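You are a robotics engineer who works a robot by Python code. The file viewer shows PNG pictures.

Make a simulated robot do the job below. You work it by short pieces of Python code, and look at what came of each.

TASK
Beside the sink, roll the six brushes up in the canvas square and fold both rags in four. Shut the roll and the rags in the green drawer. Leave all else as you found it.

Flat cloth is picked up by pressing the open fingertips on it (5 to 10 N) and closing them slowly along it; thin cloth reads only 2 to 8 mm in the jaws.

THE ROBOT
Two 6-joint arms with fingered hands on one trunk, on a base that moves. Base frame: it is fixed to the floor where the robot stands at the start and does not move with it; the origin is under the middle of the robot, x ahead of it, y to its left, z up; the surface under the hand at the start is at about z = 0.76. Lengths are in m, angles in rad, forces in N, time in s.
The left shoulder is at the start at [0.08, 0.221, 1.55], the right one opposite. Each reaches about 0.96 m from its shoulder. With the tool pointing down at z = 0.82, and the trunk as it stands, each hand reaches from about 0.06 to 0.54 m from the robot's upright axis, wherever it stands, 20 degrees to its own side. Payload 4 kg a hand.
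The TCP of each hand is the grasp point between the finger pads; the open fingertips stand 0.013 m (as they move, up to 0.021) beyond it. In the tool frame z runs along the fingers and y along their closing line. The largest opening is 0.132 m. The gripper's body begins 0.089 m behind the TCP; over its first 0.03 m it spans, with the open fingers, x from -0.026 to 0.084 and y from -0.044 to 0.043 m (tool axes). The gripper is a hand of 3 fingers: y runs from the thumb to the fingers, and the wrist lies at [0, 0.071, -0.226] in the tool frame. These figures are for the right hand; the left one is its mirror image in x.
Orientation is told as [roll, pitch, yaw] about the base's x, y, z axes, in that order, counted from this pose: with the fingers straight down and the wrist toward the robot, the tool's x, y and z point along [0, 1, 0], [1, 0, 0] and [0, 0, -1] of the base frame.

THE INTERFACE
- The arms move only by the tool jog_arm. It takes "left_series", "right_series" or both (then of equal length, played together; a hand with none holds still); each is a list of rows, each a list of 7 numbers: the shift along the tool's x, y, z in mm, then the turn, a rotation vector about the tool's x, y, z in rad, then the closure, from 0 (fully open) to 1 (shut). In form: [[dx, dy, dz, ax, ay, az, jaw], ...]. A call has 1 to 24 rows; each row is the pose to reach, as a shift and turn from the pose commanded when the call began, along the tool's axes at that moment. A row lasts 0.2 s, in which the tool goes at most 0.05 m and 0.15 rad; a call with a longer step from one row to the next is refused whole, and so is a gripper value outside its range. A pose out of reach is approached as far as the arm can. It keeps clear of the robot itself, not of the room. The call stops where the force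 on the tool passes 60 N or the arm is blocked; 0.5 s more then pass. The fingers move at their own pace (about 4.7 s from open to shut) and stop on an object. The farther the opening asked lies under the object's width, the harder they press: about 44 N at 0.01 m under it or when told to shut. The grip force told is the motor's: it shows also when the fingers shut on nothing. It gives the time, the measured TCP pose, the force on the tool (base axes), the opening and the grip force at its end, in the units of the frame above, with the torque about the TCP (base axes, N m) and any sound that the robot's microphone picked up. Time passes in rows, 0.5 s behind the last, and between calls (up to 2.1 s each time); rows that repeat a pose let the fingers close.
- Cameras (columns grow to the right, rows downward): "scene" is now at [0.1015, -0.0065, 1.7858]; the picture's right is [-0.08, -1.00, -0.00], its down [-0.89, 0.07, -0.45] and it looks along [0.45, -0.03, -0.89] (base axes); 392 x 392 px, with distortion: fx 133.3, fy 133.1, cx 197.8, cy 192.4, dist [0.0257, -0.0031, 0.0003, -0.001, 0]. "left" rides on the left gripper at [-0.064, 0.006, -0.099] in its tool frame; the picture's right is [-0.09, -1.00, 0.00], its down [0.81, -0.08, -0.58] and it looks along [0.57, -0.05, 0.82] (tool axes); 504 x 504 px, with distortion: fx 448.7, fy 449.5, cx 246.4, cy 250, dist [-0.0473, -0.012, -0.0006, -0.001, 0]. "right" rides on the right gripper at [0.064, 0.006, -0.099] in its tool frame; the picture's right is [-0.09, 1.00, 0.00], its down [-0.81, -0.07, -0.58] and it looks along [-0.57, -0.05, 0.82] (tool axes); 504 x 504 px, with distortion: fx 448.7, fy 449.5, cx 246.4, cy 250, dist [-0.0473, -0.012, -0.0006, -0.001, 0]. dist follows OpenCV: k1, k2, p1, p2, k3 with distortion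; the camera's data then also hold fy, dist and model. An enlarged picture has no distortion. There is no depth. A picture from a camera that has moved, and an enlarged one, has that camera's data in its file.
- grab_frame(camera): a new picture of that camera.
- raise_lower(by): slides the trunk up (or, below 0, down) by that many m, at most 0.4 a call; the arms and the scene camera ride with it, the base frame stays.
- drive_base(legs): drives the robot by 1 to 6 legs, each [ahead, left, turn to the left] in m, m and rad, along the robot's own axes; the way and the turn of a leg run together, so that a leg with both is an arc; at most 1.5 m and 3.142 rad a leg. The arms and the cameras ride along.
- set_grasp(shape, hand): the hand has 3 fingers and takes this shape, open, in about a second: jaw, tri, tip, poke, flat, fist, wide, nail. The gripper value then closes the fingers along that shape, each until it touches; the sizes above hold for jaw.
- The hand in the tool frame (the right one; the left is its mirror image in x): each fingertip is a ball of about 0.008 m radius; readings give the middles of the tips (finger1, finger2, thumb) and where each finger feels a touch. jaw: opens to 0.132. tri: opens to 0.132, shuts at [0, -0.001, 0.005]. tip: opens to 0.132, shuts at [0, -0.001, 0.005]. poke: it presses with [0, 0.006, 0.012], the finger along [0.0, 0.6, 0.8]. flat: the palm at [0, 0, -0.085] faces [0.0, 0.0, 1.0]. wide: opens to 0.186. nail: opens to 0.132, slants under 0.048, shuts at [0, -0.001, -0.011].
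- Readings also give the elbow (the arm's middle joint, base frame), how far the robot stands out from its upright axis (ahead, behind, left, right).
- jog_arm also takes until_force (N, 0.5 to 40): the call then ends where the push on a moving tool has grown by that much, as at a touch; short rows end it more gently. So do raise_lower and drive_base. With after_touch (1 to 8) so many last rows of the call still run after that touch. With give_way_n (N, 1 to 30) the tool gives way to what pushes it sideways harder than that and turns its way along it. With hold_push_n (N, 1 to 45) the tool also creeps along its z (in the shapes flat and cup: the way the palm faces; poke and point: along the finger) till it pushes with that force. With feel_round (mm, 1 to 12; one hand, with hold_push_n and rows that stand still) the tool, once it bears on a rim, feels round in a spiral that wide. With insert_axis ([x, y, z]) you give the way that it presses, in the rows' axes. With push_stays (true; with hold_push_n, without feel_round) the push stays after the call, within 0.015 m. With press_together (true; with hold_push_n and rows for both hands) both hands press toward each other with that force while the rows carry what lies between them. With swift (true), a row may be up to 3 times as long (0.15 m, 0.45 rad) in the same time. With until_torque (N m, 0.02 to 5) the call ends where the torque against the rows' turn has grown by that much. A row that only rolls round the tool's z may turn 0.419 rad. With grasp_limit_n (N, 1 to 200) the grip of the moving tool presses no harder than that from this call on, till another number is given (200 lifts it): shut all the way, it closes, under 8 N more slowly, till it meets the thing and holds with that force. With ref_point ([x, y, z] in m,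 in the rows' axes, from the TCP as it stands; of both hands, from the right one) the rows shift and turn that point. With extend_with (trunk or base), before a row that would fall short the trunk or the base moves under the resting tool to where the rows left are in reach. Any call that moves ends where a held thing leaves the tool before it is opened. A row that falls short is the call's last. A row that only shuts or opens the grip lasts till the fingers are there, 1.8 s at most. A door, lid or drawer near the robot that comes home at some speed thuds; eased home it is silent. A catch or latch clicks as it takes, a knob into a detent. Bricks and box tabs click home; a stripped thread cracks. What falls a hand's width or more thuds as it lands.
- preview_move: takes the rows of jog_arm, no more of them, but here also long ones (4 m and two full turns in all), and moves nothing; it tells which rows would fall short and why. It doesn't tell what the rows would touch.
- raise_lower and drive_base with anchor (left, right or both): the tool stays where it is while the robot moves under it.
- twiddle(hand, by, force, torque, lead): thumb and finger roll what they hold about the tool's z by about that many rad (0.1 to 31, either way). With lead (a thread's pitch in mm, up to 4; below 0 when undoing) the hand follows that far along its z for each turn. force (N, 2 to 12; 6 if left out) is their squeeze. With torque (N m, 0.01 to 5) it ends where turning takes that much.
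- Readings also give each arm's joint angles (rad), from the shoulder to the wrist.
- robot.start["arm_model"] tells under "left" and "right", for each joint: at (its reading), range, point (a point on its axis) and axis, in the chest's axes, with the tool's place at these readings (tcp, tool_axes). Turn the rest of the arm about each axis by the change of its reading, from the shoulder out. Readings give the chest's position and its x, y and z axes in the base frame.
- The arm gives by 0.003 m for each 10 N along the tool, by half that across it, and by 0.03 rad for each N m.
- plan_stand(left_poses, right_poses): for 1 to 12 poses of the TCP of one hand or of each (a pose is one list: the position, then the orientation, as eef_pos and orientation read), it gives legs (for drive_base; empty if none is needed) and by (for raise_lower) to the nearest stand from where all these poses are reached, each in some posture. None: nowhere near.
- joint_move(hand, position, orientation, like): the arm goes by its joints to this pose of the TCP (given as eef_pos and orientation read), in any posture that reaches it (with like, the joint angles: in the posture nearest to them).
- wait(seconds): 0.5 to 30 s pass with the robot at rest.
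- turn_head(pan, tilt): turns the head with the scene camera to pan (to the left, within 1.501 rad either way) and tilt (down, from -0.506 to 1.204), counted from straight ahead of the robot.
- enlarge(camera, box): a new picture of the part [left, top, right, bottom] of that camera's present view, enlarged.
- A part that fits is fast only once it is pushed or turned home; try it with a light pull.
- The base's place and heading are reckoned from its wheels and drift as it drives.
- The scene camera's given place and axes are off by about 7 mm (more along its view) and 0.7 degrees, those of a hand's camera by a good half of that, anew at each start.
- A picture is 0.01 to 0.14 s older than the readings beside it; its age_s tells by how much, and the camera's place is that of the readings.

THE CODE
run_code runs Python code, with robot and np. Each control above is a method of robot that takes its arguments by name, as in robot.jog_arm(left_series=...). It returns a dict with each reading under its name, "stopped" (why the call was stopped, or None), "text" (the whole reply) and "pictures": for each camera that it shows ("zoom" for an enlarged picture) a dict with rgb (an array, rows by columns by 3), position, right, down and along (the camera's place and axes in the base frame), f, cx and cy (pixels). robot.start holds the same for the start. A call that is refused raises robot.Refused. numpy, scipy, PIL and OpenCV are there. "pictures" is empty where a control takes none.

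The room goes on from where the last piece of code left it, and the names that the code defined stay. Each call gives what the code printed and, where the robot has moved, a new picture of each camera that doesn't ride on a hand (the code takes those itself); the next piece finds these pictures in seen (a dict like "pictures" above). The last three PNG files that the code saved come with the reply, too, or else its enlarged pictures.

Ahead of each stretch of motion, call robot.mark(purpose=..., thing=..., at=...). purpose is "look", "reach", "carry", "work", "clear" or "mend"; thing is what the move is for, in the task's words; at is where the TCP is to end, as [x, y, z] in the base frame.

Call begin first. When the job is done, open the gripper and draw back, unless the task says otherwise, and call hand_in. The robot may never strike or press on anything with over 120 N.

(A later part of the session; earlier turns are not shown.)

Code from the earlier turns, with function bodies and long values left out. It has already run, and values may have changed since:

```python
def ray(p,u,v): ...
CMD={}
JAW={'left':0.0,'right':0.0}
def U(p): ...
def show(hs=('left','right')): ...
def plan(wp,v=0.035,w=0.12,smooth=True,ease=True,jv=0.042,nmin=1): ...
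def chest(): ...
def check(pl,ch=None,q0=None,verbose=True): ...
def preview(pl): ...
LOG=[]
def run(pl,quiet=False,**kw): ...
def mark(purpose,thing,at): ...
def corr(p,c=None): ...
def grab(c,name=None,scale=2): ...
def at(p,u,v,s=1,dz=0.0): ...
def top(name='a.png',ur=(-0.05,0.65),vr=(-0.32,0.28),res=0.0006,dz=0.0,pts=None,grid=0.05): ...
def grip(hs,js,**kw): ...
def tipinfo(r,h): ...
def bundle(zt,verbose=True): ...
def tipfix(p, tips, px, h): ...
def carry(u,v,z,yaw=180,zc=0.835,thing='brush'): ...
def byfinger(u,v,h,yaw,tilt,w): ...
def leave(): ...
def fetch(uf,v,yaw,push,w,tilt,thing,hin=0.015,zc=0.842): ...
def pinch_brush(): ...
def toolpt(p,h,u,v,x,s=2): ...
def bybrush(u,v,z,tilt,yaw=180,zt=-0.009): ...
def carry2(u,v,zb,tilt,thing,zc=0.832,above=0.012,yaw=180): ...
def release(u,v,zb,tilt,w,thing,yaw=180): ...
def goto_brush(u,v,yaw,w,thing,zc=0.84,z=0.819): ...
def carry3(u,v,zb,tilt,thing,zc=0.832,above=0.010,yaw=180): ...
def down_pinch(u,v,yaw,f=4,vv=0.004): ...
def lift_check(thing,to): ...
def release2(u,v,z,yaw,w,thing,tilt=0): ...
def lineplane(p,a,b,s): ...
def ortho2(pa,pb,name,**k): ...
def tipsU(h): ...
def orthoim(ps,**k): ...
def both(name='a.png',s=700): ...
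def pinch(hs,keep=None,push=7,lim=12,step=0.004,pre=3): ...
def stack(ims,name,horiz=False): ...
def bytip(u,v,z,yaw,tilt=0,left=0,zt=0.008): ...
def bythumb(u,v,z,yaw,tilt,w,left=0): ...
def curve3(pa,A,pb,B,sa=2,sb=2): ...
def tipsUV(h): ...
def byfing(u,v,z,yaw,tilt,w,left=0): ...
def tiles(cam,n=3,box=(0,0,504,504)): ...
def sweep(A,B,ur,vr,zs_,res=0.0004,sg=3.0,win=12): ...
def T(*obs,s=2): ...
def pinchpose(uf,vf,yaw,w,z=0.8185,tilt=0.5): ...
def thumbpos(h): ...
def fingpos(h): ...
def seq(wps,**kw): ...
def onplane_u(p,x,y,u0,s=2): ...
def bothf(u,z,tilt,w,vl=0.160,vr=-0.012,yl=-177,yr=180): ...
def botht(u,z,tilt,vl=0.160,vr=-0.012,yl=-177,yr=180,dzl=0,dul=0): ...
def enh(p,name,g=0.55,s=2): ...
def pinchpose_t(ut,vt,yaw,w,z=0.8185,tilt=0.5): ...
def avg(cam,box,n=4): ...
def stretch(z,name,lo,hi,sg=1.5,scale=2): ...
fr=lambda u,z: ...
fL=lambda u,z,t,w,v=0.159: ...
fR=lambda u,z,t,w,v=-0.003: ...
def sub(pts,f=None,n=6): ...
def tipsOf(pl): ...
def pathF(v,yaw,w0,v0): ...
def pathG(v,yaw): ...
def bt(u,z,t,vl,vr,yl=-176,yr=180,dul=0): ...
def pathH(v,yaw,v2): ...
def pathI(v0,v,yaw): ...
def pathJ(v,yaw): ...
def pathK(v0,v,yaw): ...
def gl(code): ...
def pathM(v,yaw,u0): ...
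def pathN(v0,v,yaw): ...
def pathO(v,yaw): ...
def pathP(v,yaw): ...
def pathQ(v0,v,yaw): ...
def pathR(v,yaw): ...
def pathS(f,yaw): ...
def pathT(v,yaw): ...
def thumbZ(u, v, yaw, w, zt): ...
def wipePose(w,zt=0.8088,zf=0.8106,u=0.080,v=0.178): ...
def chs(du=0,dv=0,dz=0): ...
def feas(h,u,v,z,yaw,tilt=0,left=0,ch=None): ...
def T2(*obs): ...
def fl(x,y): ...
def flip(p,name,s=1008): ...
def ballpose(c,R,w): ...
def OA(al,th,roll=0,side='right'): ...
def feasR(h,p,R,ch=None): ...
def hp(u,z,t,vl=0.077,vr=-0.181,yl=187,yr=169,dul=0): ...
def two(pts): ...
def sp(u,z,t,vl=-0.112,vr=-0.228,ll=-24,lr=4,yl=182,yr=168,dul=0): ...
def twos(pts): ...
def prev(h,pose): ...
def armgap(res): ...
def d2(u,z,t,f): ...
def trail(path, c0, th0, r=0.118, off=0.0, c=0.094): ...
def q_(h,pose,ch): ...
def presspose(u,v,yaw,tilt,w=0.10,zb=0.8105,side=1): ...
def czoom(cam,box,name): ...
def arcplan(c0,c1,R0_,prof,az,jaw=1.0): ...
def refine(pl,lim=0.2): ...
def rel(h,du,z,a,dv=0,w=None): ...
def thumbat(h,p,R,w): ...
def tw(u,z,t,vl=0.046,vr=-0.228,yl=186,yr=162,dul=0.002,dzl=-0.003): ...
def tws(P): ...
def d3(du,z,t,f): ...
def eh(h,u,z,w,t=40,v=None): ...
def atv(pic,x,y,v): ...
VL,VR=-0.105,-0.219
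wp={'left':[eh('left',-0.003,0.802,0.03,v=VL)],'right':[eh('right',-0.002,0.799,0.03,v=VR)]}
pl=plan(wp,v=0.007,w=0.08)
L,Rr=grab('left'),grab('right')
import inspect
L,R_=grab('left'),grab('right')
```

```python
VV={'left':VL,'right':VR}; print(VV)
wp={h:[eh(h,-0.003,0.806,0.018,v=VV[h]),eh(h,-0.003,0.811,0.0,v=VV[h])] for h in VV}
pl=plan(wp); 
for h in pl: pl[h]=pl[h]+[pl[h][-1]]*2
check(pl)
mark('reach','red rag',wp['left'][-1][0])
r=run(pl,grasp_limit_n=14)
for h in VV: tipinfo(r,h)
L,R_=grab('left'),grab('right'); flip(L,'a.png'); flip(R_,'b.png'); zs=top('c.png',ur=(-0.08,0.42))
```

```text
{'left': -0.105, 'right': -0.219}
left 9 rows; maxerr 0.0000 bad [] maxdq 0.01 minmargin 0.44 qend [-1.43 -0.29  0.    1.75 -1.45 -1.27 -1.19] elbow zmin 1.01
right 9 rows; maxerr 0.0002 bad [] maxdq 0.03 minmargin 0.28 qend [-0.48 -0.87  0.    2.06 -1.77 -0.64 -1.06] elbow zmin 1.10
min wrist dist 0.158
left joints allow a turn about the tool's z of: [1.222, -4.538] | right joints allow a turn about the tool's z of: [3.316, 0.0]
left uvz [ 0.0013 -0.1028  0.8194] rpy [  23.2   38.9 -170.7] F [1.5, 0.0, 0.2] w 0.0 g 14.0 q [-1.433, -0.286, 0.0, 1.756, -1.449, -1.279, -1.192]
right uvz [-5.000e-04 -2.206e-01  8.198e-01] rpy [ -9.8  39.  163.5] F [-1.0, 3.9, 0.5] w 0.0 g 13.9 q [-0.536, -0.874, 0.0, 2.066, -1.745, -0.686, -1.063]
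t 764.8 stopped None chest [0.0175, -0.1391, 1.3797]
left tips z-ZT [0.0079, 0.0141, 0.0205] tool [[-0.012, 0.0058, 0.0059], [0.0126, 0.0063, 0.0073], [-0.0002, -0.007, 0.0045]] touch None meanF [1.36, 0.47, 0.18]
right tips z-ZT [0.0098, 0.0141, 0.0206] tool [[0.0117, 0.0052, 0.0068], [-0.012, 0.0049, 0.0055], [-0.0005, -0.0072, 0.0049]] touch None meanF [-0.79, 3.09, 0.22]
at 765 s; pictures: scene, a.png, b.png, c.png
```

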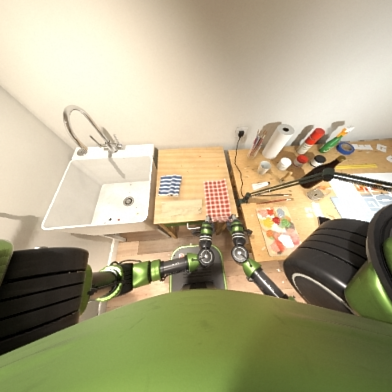

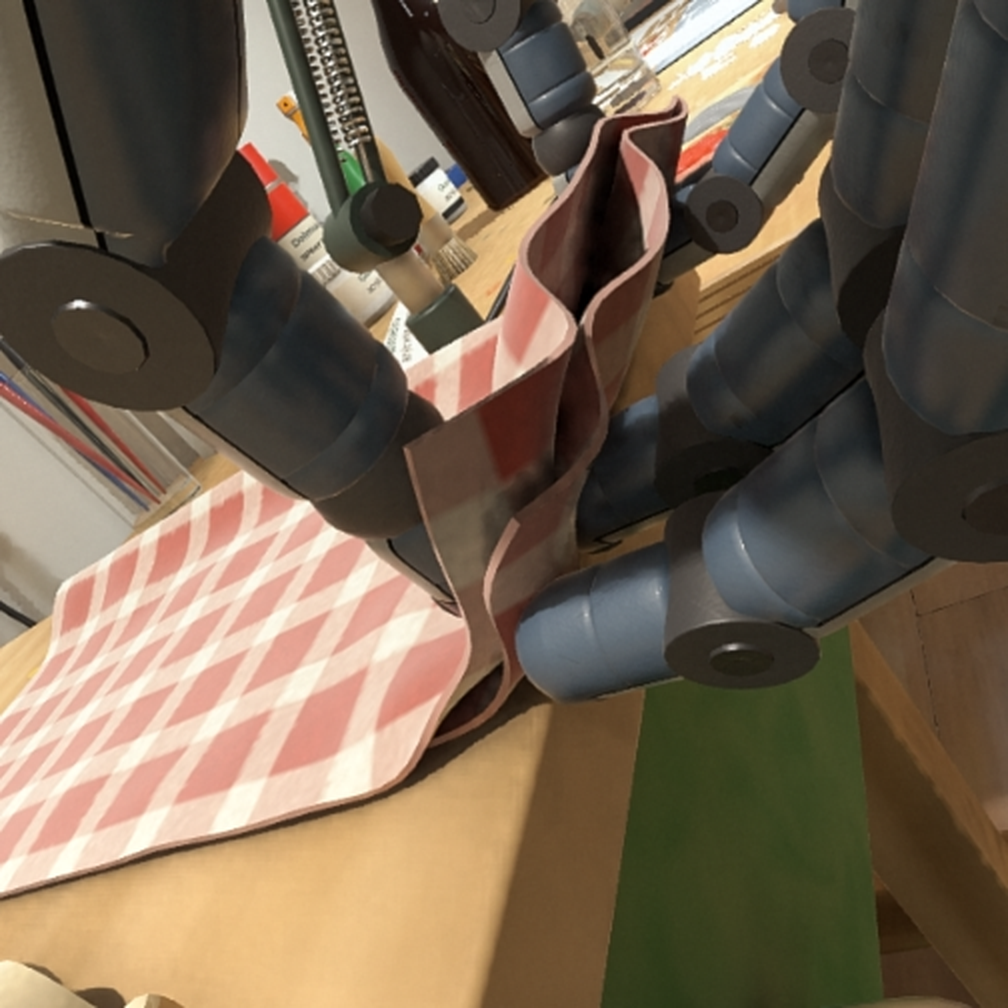

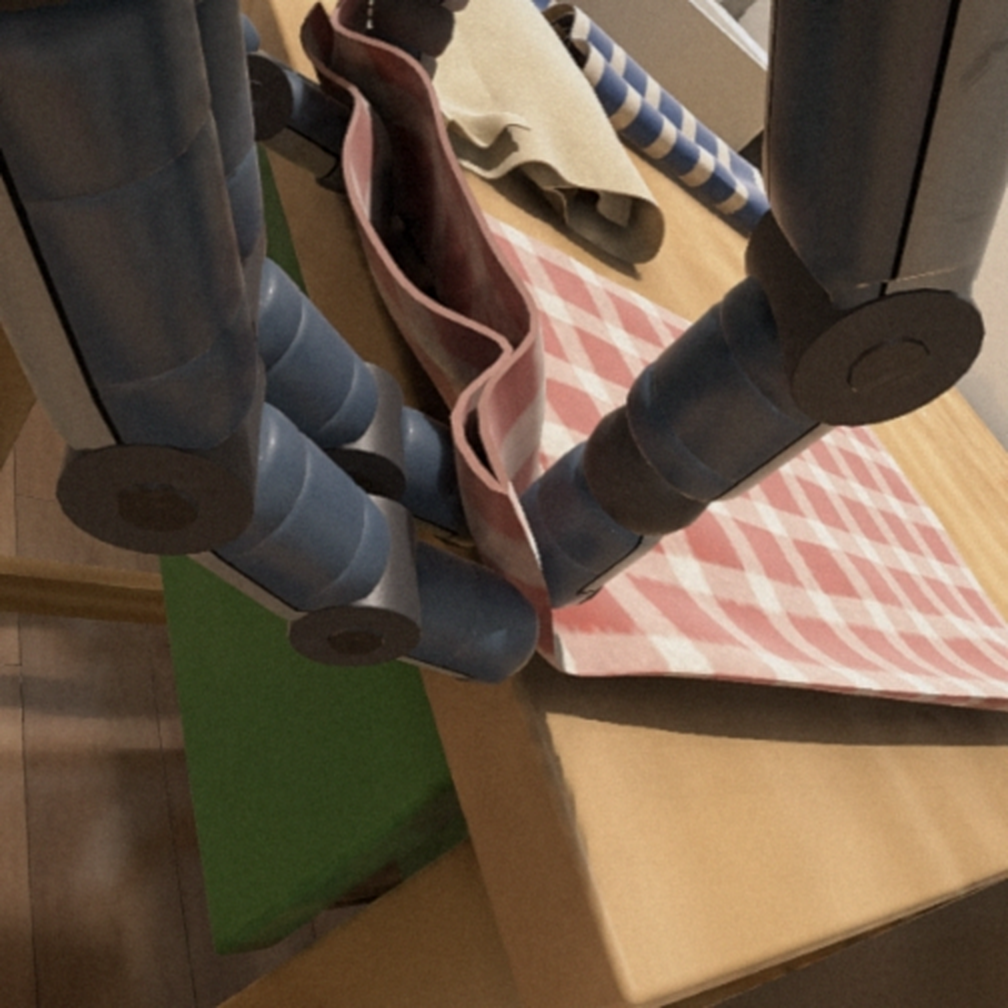

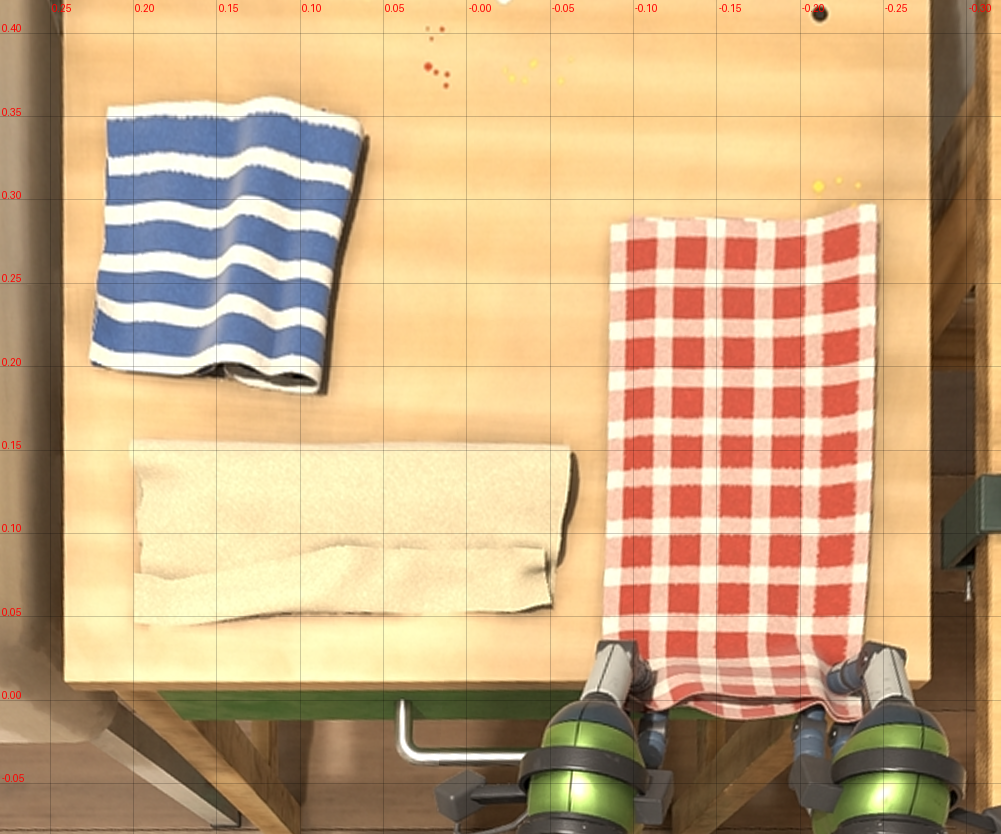

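```python
RG={h:CMD[h][1].copy() for h in VV}
PIN={h:U(CMD[h][0]+RG[h]@np.array([0,0,0.0045])) for h in VV}; print(PIN)
zs=top('a.png',ur=(0.2,0.34),vr=(-0.28,-0.05),res=0.00025,dz=0.003,grid=0.02)
END={'left':(0.262,-0.106),'right':(0.270,-0.226)}
prof=[(0.065,0.860,8),(0.237,0.908,20),(0.508,0.928,33),(0.729,0.915,44),(0.883,0.883,53),(0.967,0.85,58)]
wp={h:arcplan(PIN[h][:2],END[h],RG[h],prof+[(1,0.83,61)],-1.3) for h in VV}
pl=refine(plan(wp)); res=check(pl); print(armgap(res))
for h in VV:
    print(h)
    for o in res[h][::2]: print(np.round(o[0],2),'el',U(o[3]).round(3),'wr',U(o[4]).round(3))
print(preview(pl)['text'])
```

```text
{'left': array([ 0.00284468, -0.10383718,  0.81636074]), 'right': array([ 0.00263943, -0.22074572,  0.81642211])}
left 21 rows; maxerr 0.0001 bad [] maxdq 0.20 minmargin 0.46 qend [-0.49  0.56  0.    1.07 -0.05 -1.25 -2.39] elbow zmin 1.00
right 21 rows; maxerr 0.0001 bad [] maxdq 0.20 minmargin 0.07 qend [-0.02  0.4   0.    1.34 -0.15 -1.42 -2.92] elbow zmin 1.00
min wrist dist 0.158
0.134
left
[-1.39 -0.29  0.    1.84 -1.37 -1.24 -1.28] el [-0.247  0.291  1.01 ] wr [-0.186 -0.044  0.962]
[-1.34 -0.29  0.    1.91 -1.29 -1.21 -1.38] el [-0.251  0.29   1.01 ] wr [-0.173 -0.044  0.987]
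[-1.29 -0.28  0.    1.97 -1.2  -1.2  -1.48] el [-0.253  0.286  1.009] wr [-0.158 -0.044  1.011]
[-1.23 -0.27  0.    2.02 -1.11 -1.18 -1.59] el [-0.255  0.279  1.008] wr [-0.141 -0.045  1.033]
[-1.17 -0.24  0.    2.06 -1.01 -1.19 -1.7 ] el [-0.255  0.269  1.007] wr [-0.123 -0.045  1.055]
[-1.04 -0.17  0.    2.11 -0.8  -1.21 -1.9 ] el [-0.247  0.242  1.004] wr [-0.079 -0.046  1.092]
[-0.91 -0.07  0.    2.09 -0.62 -1.26 -2.06] el [-0.228  0.211  1.003] wr [-0.03  -0.046  1.118]
[-0.71  0.14  0.    1.92 -0.35 -1.37 -2.26] el [-0.166  0.161  1.014] wr [ 0.075 -0.048  1.143]
[-0.57  0.34  0.    1.6  -0.17 -1.4  -2.34] el [-0.099  0.132  1.039] wr [ 0.179 -0.049  1.129]
[-0.51  0.47  0.    1.31 -0.09 -1.33 -2.37] el [-0.059  0.12   1.062] wr [ 0.239 -0.05   1.094]
[-0.49  0.56  0.    1.07 -0.05 -1.25 -2.39] el [-0.032  0.111  1.082] wr [ 0.271 -0.051  1.064]
right
[-0.38 -0.87  0.    2.15 -1.62 -0.52 -1.25] el [-0.48  -0.319  1.109] wr [-0.187 -0.202  0.974]
[-0.3  -0.86  0.    2.22 -1.36 -0.45 -1.55] el [-0.485 -0.297  1.106] wr [-0.172 -0.202  0.998]
[-0.24 -0.84  0.    2.29 -1.04 -0.44 -1.9 ] el [-0.483 -0.282  1.101] wr [-0.157 -0.202  1.022]
[-0.2  -0.8   0.    2.34 -0.74 -0.5  -2.22] el [-0.474 -0.267  1.09 ] wr [-0.139 -0.203  1.044]
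[-0.16 -0.75  0.    2.39 -0.54 -0.6  -2.44] el [-0.46  -0.257  1.078] wr [-0.12  -0.203  1.066]
[-0.11 -0.59  0.    2.43 -0.32 -0.85 -2.7 ] el [-0.412 -0.241  1.047] wr [-0.075 -0.204  1.102]
[-0.08 -0.41  0.    2.4  -0.24 -1.09 -2.81] el [-0.35 -0.23  1.02] wr [-0.024 -0.205  1.128]
[-0.05 -0.07  0.    2.2  -0.18 -1.41 -2.91] el [-0.225 -0.221  1.003] wr [ 0.085 -0.208  1.152]
[-0.03  0.18  0.    1.84 -0.16 -1.51 -2.93] el [-0.13  -0.219  1.019] wr [ 0.193 -0.21   1.136]
[-0.03  0.32  0.    1.55 -0.15 -1.48 -2.93] el [-0.084 -0.218  1.036] wr [ 0.254 -0.211  1.1  ]
[-0.02  0.4   0.    1.34 -0.15 -1.42 -2.92] el [-0.055 -0.218  1.05 ] wr [ 0.288 -0.212  1.07 ]
every row is in reach
left fingertips at the last pose, as now bent (base frame): [[0.591, -0.163, 0.828], [0.599, -0.185, 0.832], [0.607, -0.17, 0.827]]
right fingertips at the last pose, as now bent (base frame): [[0.617, -0.301, 0.83], [0.619, -0.278, 0.829], [0.63, -0.291, 0.827]]
every row is in reach
left fingertips at the last pose, as now bent (base frame): [[0.591, -0.163, 0.828], [0.599, -0.185, 0.832], [0.607, -0.17, 0.827]]
right fingertips at the last pose, as now bent (base frame): [[0.617, -0.301, 0.83], [0.619, -0.278, 0.829], [0.63, -0.291, 0.827]]
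at 765 s; pictures: scene, a.png
```

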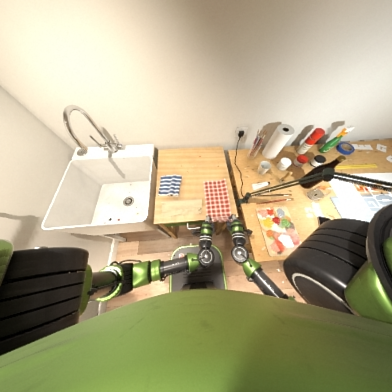

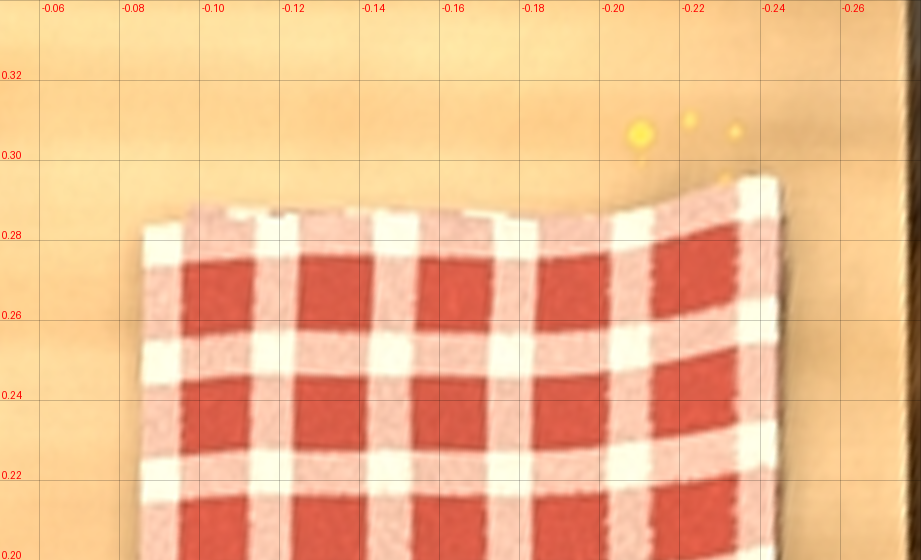

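```python
END={'left':(0.261,-0.106),'right':(0.263,-0.224)}
prof=[(0.065,0.860,8),(0.237,0.908,20),(0.508,0.927,33),(0.729,0.913,44),(0.875,0.881,53),(0.955,0.848,58)]
wp={h:arcplan(PIN[h][:2],END[h],RG[h],prof,-1.0) for h in VV}
pl=refine(plan(wp)); res=check(pl); print(armgap(res))
mark('work','red rag',wp['left'][-1][0])
r=run(pl)
L,R_=grab('left'),grab('right'); flip(L,'a.png'); flip(R_,'b.png'); zs=top('c.png',ur=(0.0,0.42))
```

```text
left 20 rows; maxerr 0.0001 bad [] maxdq 0.19 minmargin 0.46 qend [-0.51  0.48  0.    1.25 -0.07 -1.31 -2.37] elbow zmin 1.00
right 20 rows; maxerr 0.0001 bad [] maxdq 0.19 minmargin 0.07 qend [-0.03  0.32  0.    1.51 -0.15 -1.47 -2.93] elbow zmin 1.00
min wrist dist 0.158
0.134
left joints allow a turn about the tool's z of: [0.524, -1.571] | right joints allow a turn about the tool's z of: [1.396, 0.0]
left uvz [ 0.253 -0.105  0.852] rpy [  14.2  -19.  -172.5] F [-0.4, -2.3, 0.9] w 0.0 g 13.7 q [-0.508, 0.473, 0.0, 1.269, -0.073, -1.319, -2.372]
right uvz [ 0.2539 -0.224   0.852 ] rpy [  4.3 -17.5 166.7] F [-0.1, 2.8, -1.2] w 0.0 g 13.7 q [-0.035, 0.304, 0.0, 1.543, -0.157, -1.477, -2.929]
t 769.4 stopped None chest [0.0218, -0.1388, 1.3797]
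at 770 s; pictures: scene, a.png, b.png, c.png
```

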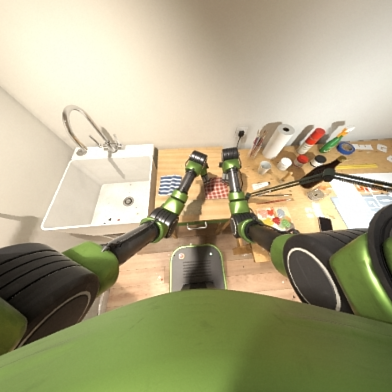

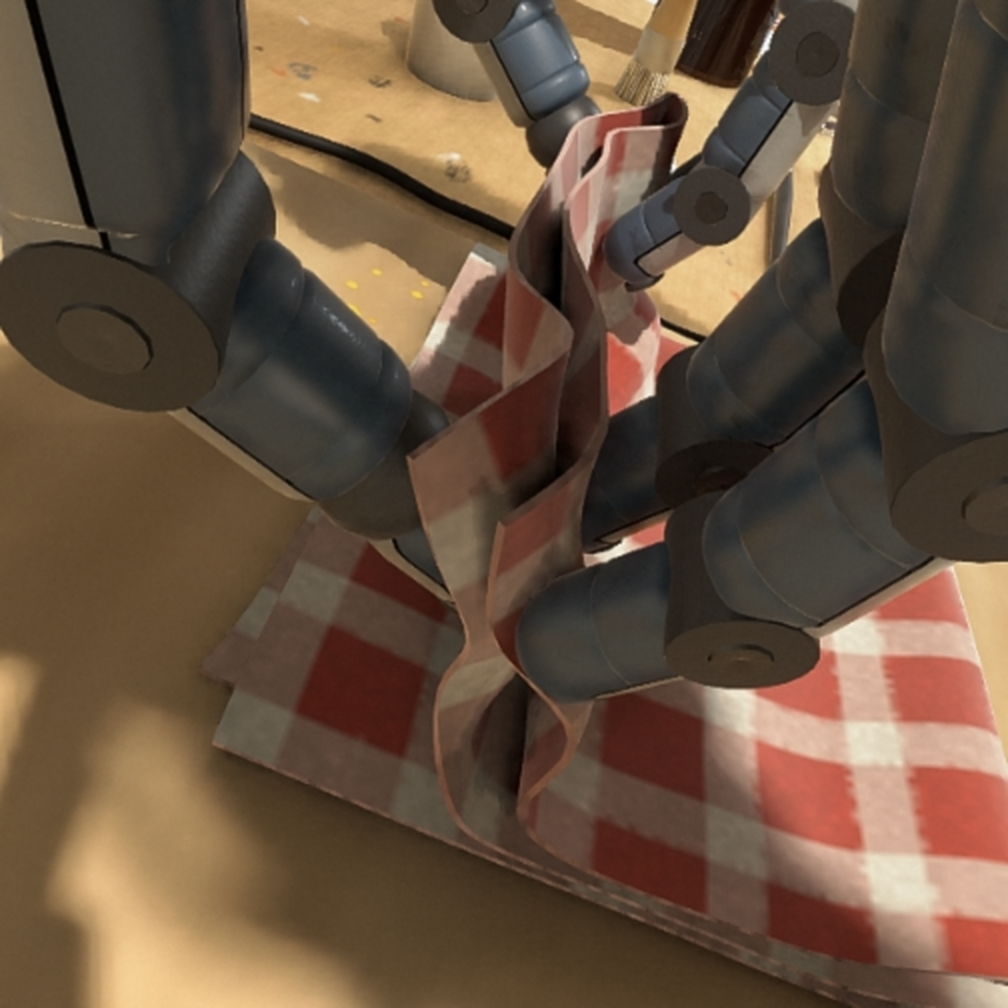

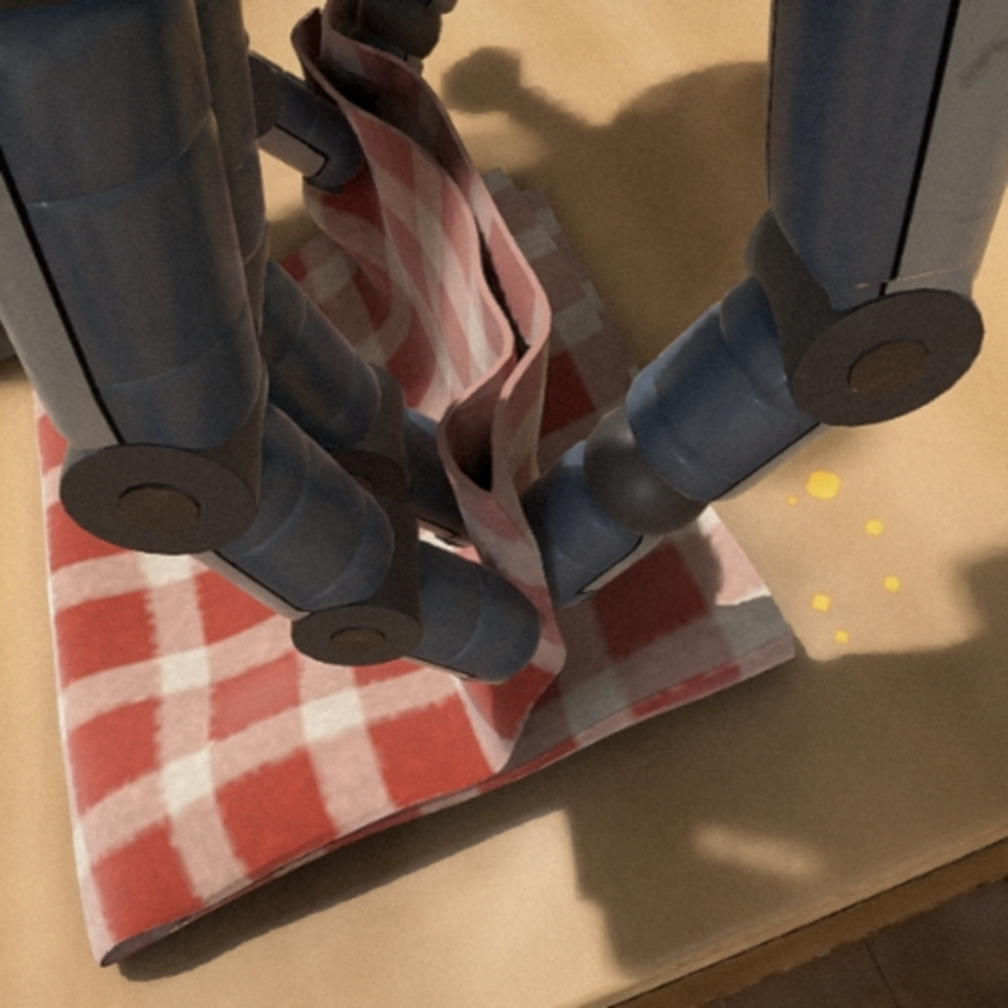

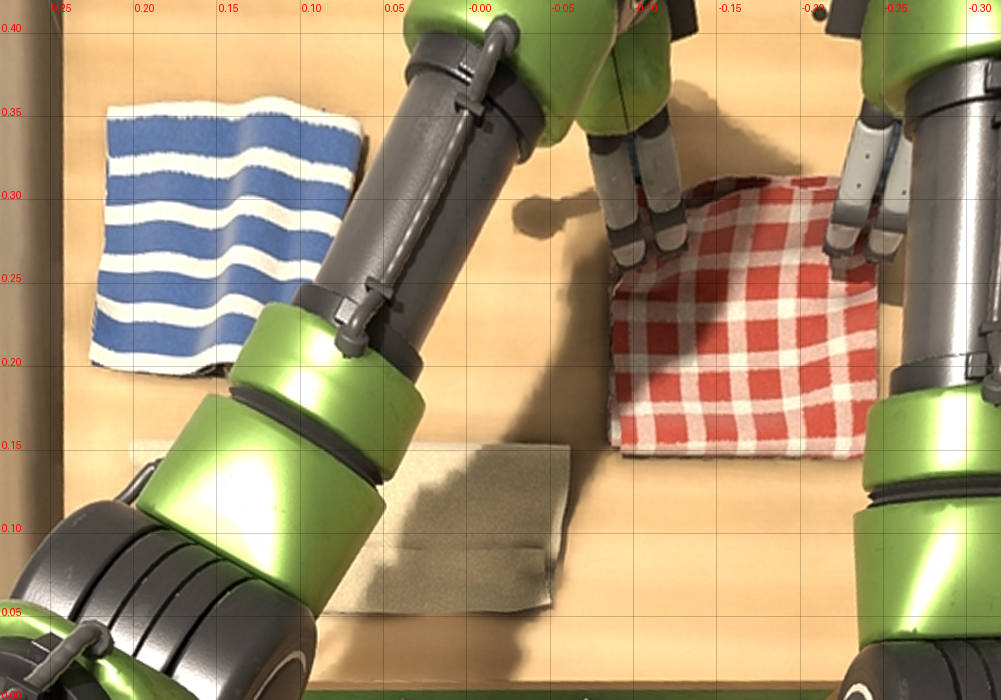

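```python
wp={}
for h in VV:
    e=arcplan(PIN[h][:2],END[h],RG[h],[(0.998,0.830,61)],-1.0)[0]; R=e[1]
    tb=U(e[0]+R@np.array([0,-0.0088,0.004])); t,v=tb[0],tb[1]; print(h,tb.round(4))
    wp[h]=[e,thumbat(h,[t+0.008,v,0.822],R,0.01),thumbat(h,[t+0.026,v,0.818],R,0.026),thumbat(h,[t+0.052,v,0.818],R,0.028),thumbat(h,[t+0.07,v,0.865],R,0.04)]
pl1=plan({h:wp[h][:1] for h in VV},nmin=2); check(pl1)
mark('work','red rag',wp['left'][0][0]); r=run(pl1,quiet=True)
pl=refine(plan({h:wp[h][1:] for h in VV},v=0.025)); res=check(pl); print(armgap(res))
mark('clear','red rag',wp['left'][-1][0]); r=run(pl)
L,R_=grab('left'),grab('right'); flip(L,'a.png'); flip(R_,'b.png'); zs=top('c.png',ur=(0.0,0.42))
```

```text
left [ 0.2688 -0.1048  0.8272]
right [ 0.2707 -0.2259  0.8274]
left 2 rows; maxerr 0.0000 bad [] maxdq 0.08 minmargin 0.62 qend [-0.49  0.54  0.    1.11 -0.05 -1.27 -2.38] elbow zmin 1.07
right 2 rows; maxerr 0.0000 bad [] maxdq 0.08 minmargin 0.08 qend [-0.03  0.37  0.    1.39 -0.15 -1.44 -2.92] elbow zmin 1.04
min wrist dist 0.159
left joints allow a turn about the tool's z of: [0.524, -1.222] | right joints allow a turn about the tool's z of: [1.571, 0.0]
left 10 rows; maxerr 0.0002 bad [] maxdq 0.12 minmargin 0.58 qend [-0.45  0.7   0.    0.96 -0.03 -1.28 -2.42] elbow zmin 1.08
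right 10 rows; maxerr 0.0001 bad [] maxdq 0.09 minmargin 0.08 qend [-0.04  0.53  0.    1.26 -0.15 -1.48 -2.92] elbow zmin 1.04
min wrist dist 0.153
0.128
left joints allow a turn about the tool's z of: [0.524, -0.873] | right joints allow a turn about the tool's z of: [1.571, 0.0]
left uvz [ 0.3147 -0.1074  0.8792] rpy [  13.6  -21.5 -172.4] F [-1.0, -0.4, -0.8] w 0.04 g 0.1 q [-0.456, 0.695, 0.0, 0.974, -0.035, -1.286, -2.423]
right uvz [ 0.3167 -0.2196  0.8782] rpy [  4.7 -20.4 166.1] F [0.0, -0.4, -1.8] w 0.0397 g 0.0 q [-0.037, 0.525, 0.0, 1.278, -0.154, -1.485, -2.92]
t 773.7 stopped None chest [0.0221, -0.1387, 1.3797]
at 774 s; pictures: scene, a.png, b.png, c.png
```

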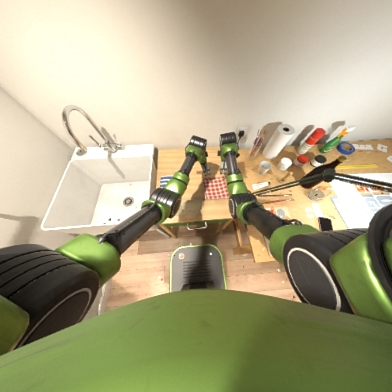

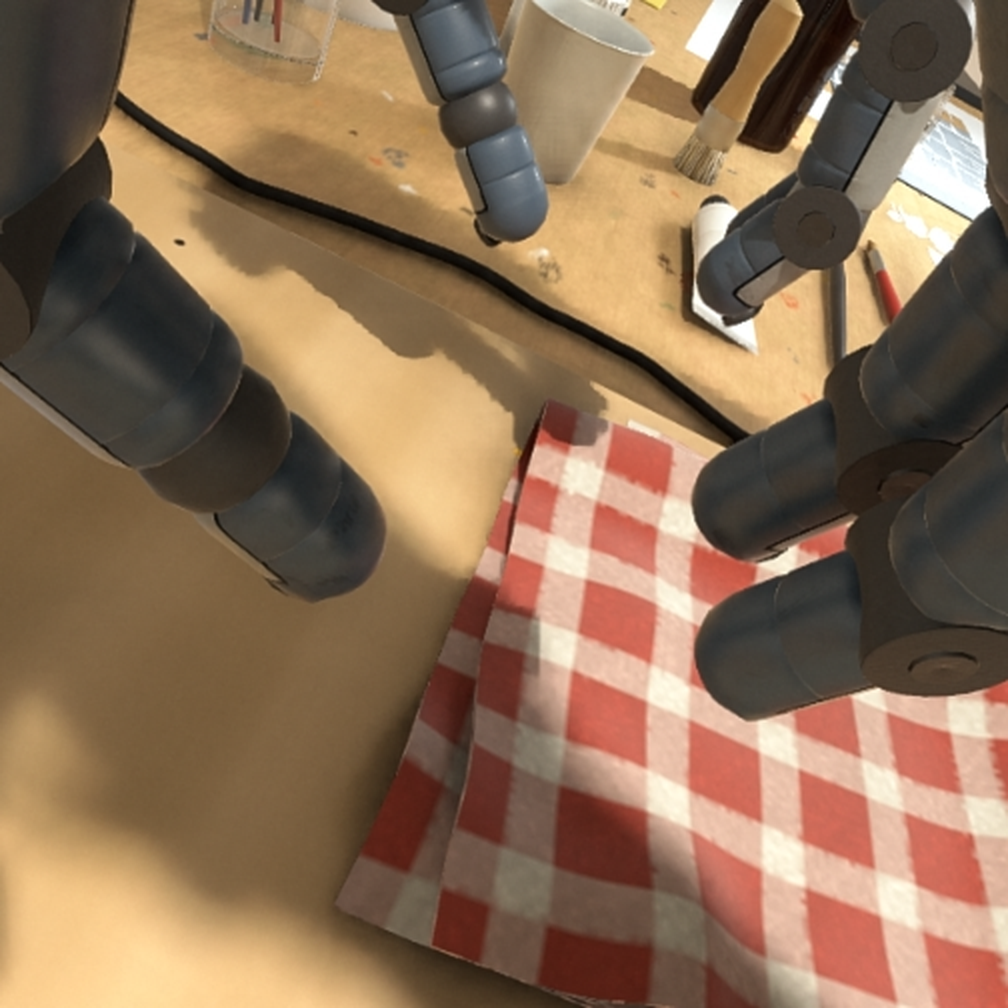

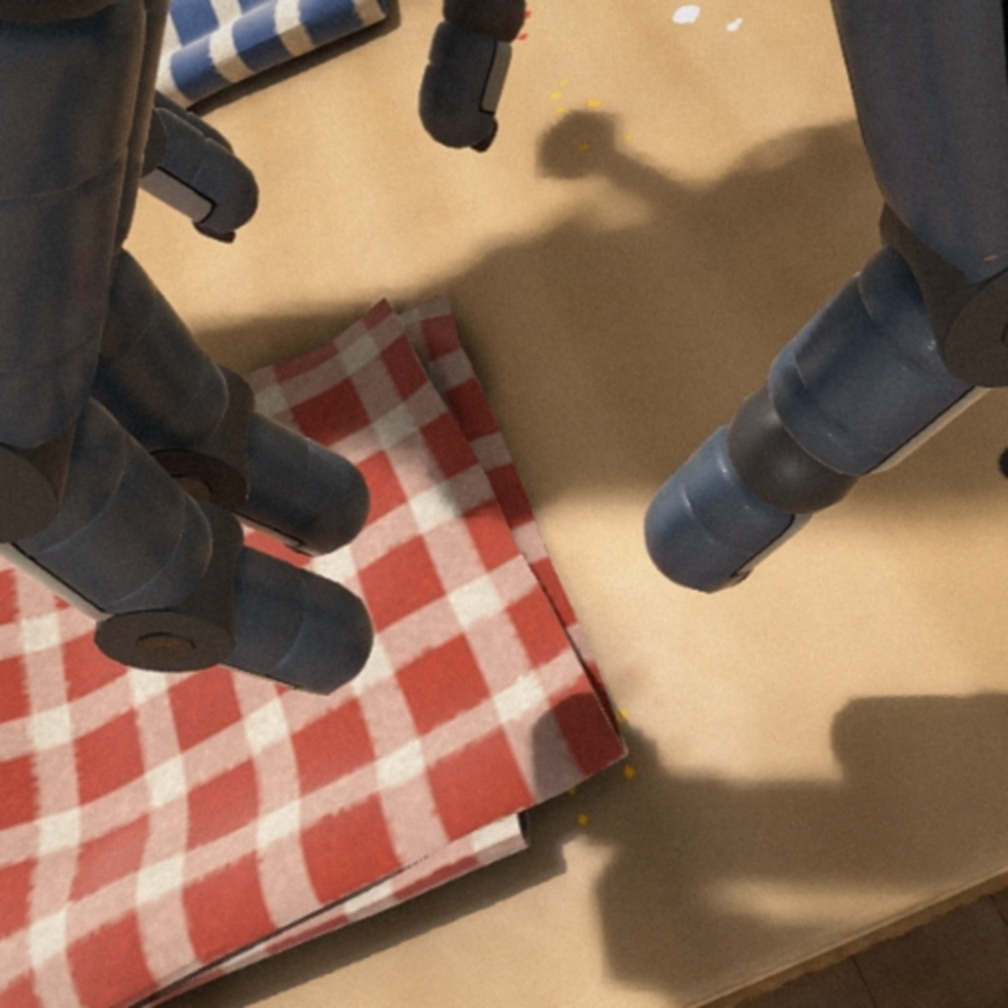

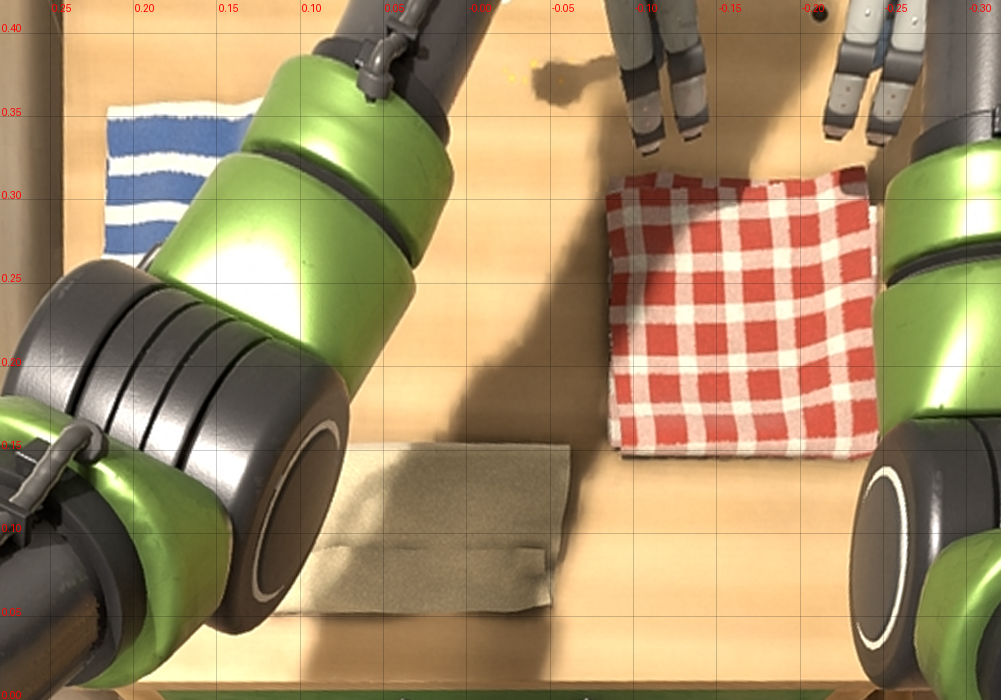

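```python
print('3rd left',T2((L,*fl(335,905),2),(R_,*fl(447,295),2)))
print('top left',T2((L,*fl(433,945),2),(R_,*fl(385,298),2)))
print('top right',T2((L,*fl(548,402),2),(R_,*fl(627,755),2)))
print('bot right',T2((L,*fl(630,424),2),(R_,*fl(525,815),2)), at(R_,*fl(527,848),2,0.002))
czoom('left',[280,760,640,1008],'a.png'); czoom('right',[380,650,700,970],'b.png')
```

```text
3rd left (array([ 0.3142, -0.0879,  0.8026]), [[0.1, 0.1], [0.1, -0.0]])
top left (array([ 0.2978, -0.0849,  0.8103]), [[0.7, 0.2], [0.4, -0.1]])
top right (array([ 0.3115, -0.2363,  0.8145]), [[0.5, 0.2], [0.7, -0.3]])
bot right (array([ 0.2883, -0.2395,  0.8179]), [[2.1, 0.5], [3.1, -1.1]]) [ 0.28357746 -0.24143904  0.802     ]
at 774 s; pictures: a.png, b.png
```

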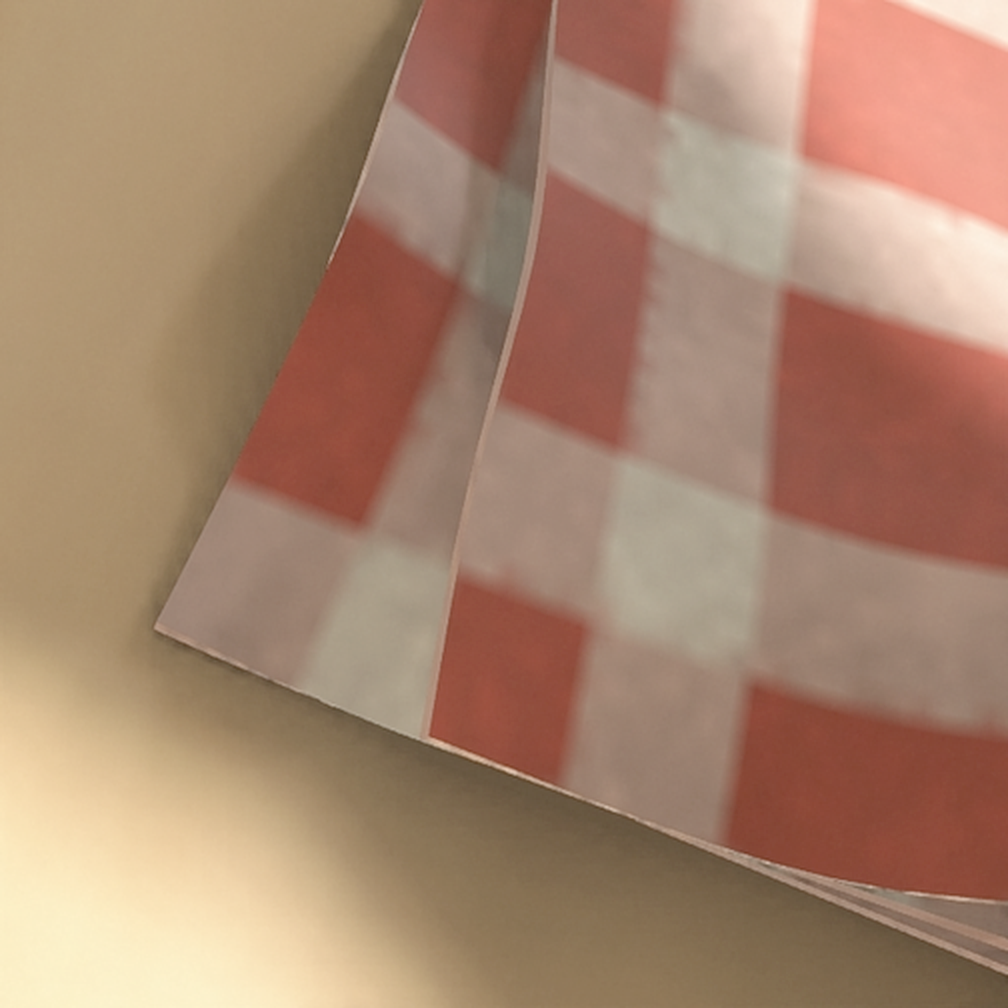

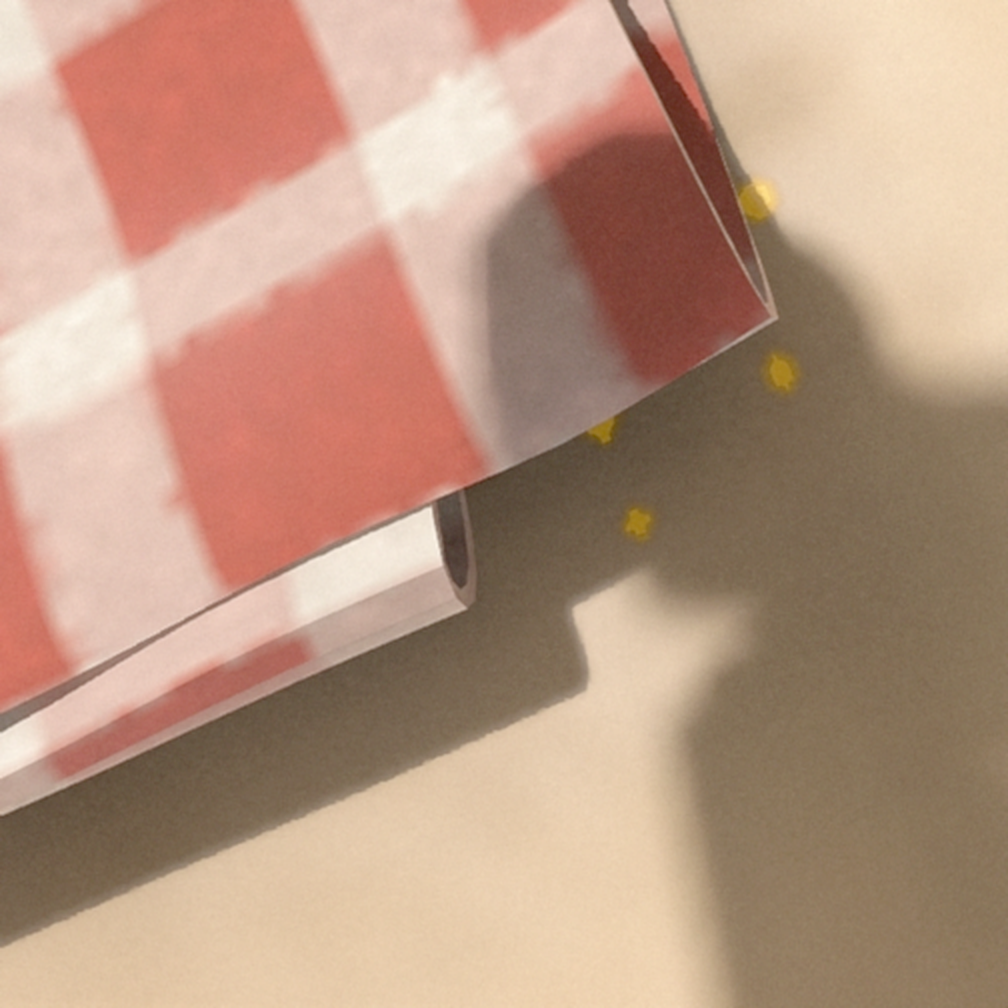

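```python
print(LOG[-1])
sc=grab('scene'); q=corr(sc); print('cam',U(q['position']).round(3),'chest',U(chest()[0]).round(3))
for y in (248,270,288):
    dr=ray(q,198,y); dr=np.array(dr[-1] if isinstance(dr,tuple) else dr); o=U(q['position']); d=U(q['position']+dr)-o
    print(y,[np.round(o+d*(z-o[2])/d[2],3) for z in (0.72,0.3)])
for du in (-0.15,-0.2,-0.25):
  for dz in (0,-0.08):
    ch=chs(du,0,dz); print('du',du,'dz',dz)
    print('  handle R',[(u,t,feas('right',u,-0.03,0.73,178,t,0,ch)) for u,t in((-0.02,40),(-0.12,30),(-0.25,15),(-0.35,15),(-0.35,0))])
    print('  handle L',[(u,t,feas('left',u,-0.005,0.73,182,t,0,ch)) for u,t in((-0.02,40),(-0.12,30),(-0.25,15),(-0.35,15),(-0.35,0))])
    print('  blue press',[(u,feas('left',u,0.15,0.818,185,0,0,ch),feas('left',u,0.15,0.818,270,0,0,ch)) for u in(0.22,0.26)])
    print('  lay red',[(t,feas('left',-0.17,-0.063,0.71,181,t,-19,ch),feas('right',-0.17,-0.177,0.71,167,t,-1,ch)) for t in (20,35)])
```

```text
time: 773.7
left_eef_pos: [0.6526, -0.1667, 0.8792]
left_orientation: [0.237, -0.375, -2.885]
left_ft_force: [-1.0, -0.4, -0.8]
left_wrist_torque: [0.02, -0.14, -0.01]
left_width: 0.04
left_gripper_force: 0.1
left_shape: jaw
left_fingertips: [[-0.012, 0.0279, 0.0051], [0.0124, 0.0281, 0.0059], [0.0, -0.0283, 0.0033]]
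left_joint angles: [-0.456, 0.695, 0.0, 0.974, -0.035, -1.286, -2.423]
left_elbow: [0.325, 0.002, 1.116]
right_eef_pos: [0.6684, -0.2778, 0.8782]
right_orientation: [0.082, -0.356, 3.023]
right_ft_force: [0.0, -0.4, -1.8]
right_wrist_torque: [0.05, 0.08, -0.03]
right_width: 0.0397
right_gripper_force: 0.0
right_shape: jaw
right_fingertips: [[0.0122, 0.028, 0.0048], [-0.012, 0.028, 0.0047], [0.0003, -0.0286, 0.0034]]
right_joint angles: [-0.037, 0.525, 0.0, 1.278, -0.154, -1.485, -2.92]
right_elbow: [0.341, -0.314, 1.075]
left joints allow a turn about the tool's z of: [0.524, -0.873]
right joints allow a turn about the tool's z of: [1.571, 0.0]
trunk travel left (down, up): [-0.632, 0.208]
robot x, y, heading: [0.0159, -0.1353, 0.116]
stands out: [0.72, 0.29, 0.32, 0.3]
chest position: [0.0221, -0.1387, 1.3797]
chest axes: [[0.9929, 0.1189, -0.0034], [-0.1189, 0.9929, 0.0007], [0.0035, -0.0003, 1.0]]
head pan, tilt: [-0.077, 1.096]
cam [-0.197 -0.005  1.607] chest [-0.307 -0.002  1.38 ]
248 [array([-0.137, -0.015,  0.72 ]), array([-0.108, -0.02 ,  0.3  ])]
270 [array([-0.252, -0.006,  0.72 ]), array([-0.278, -0.006,  0.3  ])]
288 [array([-0.335,  0.001,  0.72 ]), array([-0.4  ,  0.003,  0.3  ])]
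du -0.15 dz 0
  handle R [(-0.02, 40, (0.9, 1.01)), (-0.12, 30, (0.73, 1.02)), (-0.25, 15, (0.33, 1.03)), (-0.35, 15, (-0.15, 1.02)), (-0.35, 0, (0.11, 1.03))]
  handle L [(-0.02, 40, (0.92, 1.0)), (-0.12, 30, (0.67, 1.01)), (-0.25, 15, (0.33, 1.02)), (-0.35, 15, (-0.09, 1.01)), (-0.35, 0, (0.13, 1.02))]
  blue press [(0.22, (0.14, 1.06), (0.41, 1.13)), (0.26, (0.15, 1.08), None)]
  lay red [(20, (0.61, 1.01), (0.47, 1.06)), (35, (0.42, 1.01), (0.48, 1.06))]
du -0.15 dz -0.08
  handle R [(-0.02, 40, (0.78, 0.93)), (-0.12, 30, (0.6, 0.94)), (-0.25, 15, (0.33, 0.95)), (-0.35, 15, (-0.15, 0.95)), (-0.35, 0, (0.1, 0.95))]
  handle L [(-0.02, 40, (0.83, 0.93)), (-0.12, 30, (0.65, 0.94)), (-0.25, 15, (0.32, 0.94)), (-0.35, 15, (-0.09, 0.94)), (-0.35, 0, (0.13, 0.94))]
  blue press [(0.22, (0.1, 0.98), (0.2, 1.04)), (0.26, (0.1, 1.0), (0.32, 1.09))]
  lay red [(20, (0.61, 0.94), (0.39, 1.0)), (35, (0.42, 0.94), (0.36, 1.01))]
du -0.2 dz 0
  handle R [(-0.02, 40, (0.99, 1.0)), (-0.12, 30, (0.83, 1.01)), (-0.25, 15, (0.58, 1.03)), (-0.35, 15, (0.08, 1.03)), (-0.35, 0, (0.36, 1.03))]
  handle L [(-0.02, 40, (1.05, 1.0)), (-0.12, 30, (0.85, 1.01)), (-0.25, 15, (0.54, 1.02)), (-0.35, 15, (0.11, 1.02)), (-0.35, 0, (0.35, 1.02))]
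  blue press [(0.22, (0.15, 1.09), None), (0.26, (0.18, 1.15), None)]
  lay red [(20, (0.81, 1.01), (0.57, 1.05)), (35, (0.64, 1.01), (0.54, 1.05))]
du -0.2 dz -0.08
  handle R [(-0.02, 40, (0.85, 0.93)), (-0.12, 30, (0.65, 0.94)), (-0.25, 15, (0.46, 0.95)), (-0.35, 15, (0.07, 0.95)), (-0.35, 0, (0.36, 0.95))]
  handle L [(-0.02, 40, (0.91, 0.92)), (-0.12, 30, (0.7, 0.93)), (-0.25, 15, (0.51, 0.94)), (-0.35, 15, (0.11, 0.94)), (-0.35, 0, (0.33, 0.94))]
  blue press [(0.22, (0.1, 1.01), (0.38, 1.12)), (0.26, (0.11, 1.05), None)]
  lay red [(20, (0.67, 0.93), (0.47, 0.98)), (35, (0.63, 0.94), (0.44, 0.99))]
du -0.25 dz 0
  handle R [(-0.02, 40, (1.09, 1.0)), (-0.12, 30, (0.91, 1.01)), (-0.25, 15, (0.75, 1.02)), (-0.35, 15, (0.33, 1.03)), (-0.35, 0, (0.61, 1.03))]
  handle L [(-0.02, 40, (1.15, 1.0)), (-0.12, 30, (0.97, 1.0)), (-0.25, 15, (0.73, 1.01)), (-0.35, 15, (0.33, 1.02)), (-0.35, 0, (0.56, 1.02))]
  blue press [(0.22, (0.21, 1.18), None), (0.26, None, None)]
  lay red [(20, (0.92, 1.01), (0.68, 1.03)), (35, (0.82, 1.01), (0.64, 1.03))]
du -0.25 dz -0.08
  handle R [(-0.02, 40, (0.95, 0.92)), (-0.12, 30, (0.71, 0.93)), (-0.25, 15, (0.49, 0.94)), (-0.35, 15, (0.33, 0.95)), (-0.35, 0, (0.39, 0.95))]
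  handle L [(-0.02, 40, (1.0, 0.92)), (-0.12, 30, (0.76, 0.93)), (-0.25, 15, (0.55, 0.93)), (-0.35, 15, (0.32, 0.94)), (-0.35, 0, (0.44, 0.94))]
  blue press [(0.22, (0.12, 1.06), None), (0.26, None, None)]
  lay red [(20, (0.73, 0.93), (0.53, 0.96)), (35, (0.82, 0.93), (0.55, 0.97))]
at 774 s; pictures: none, as the robot has not moved
```

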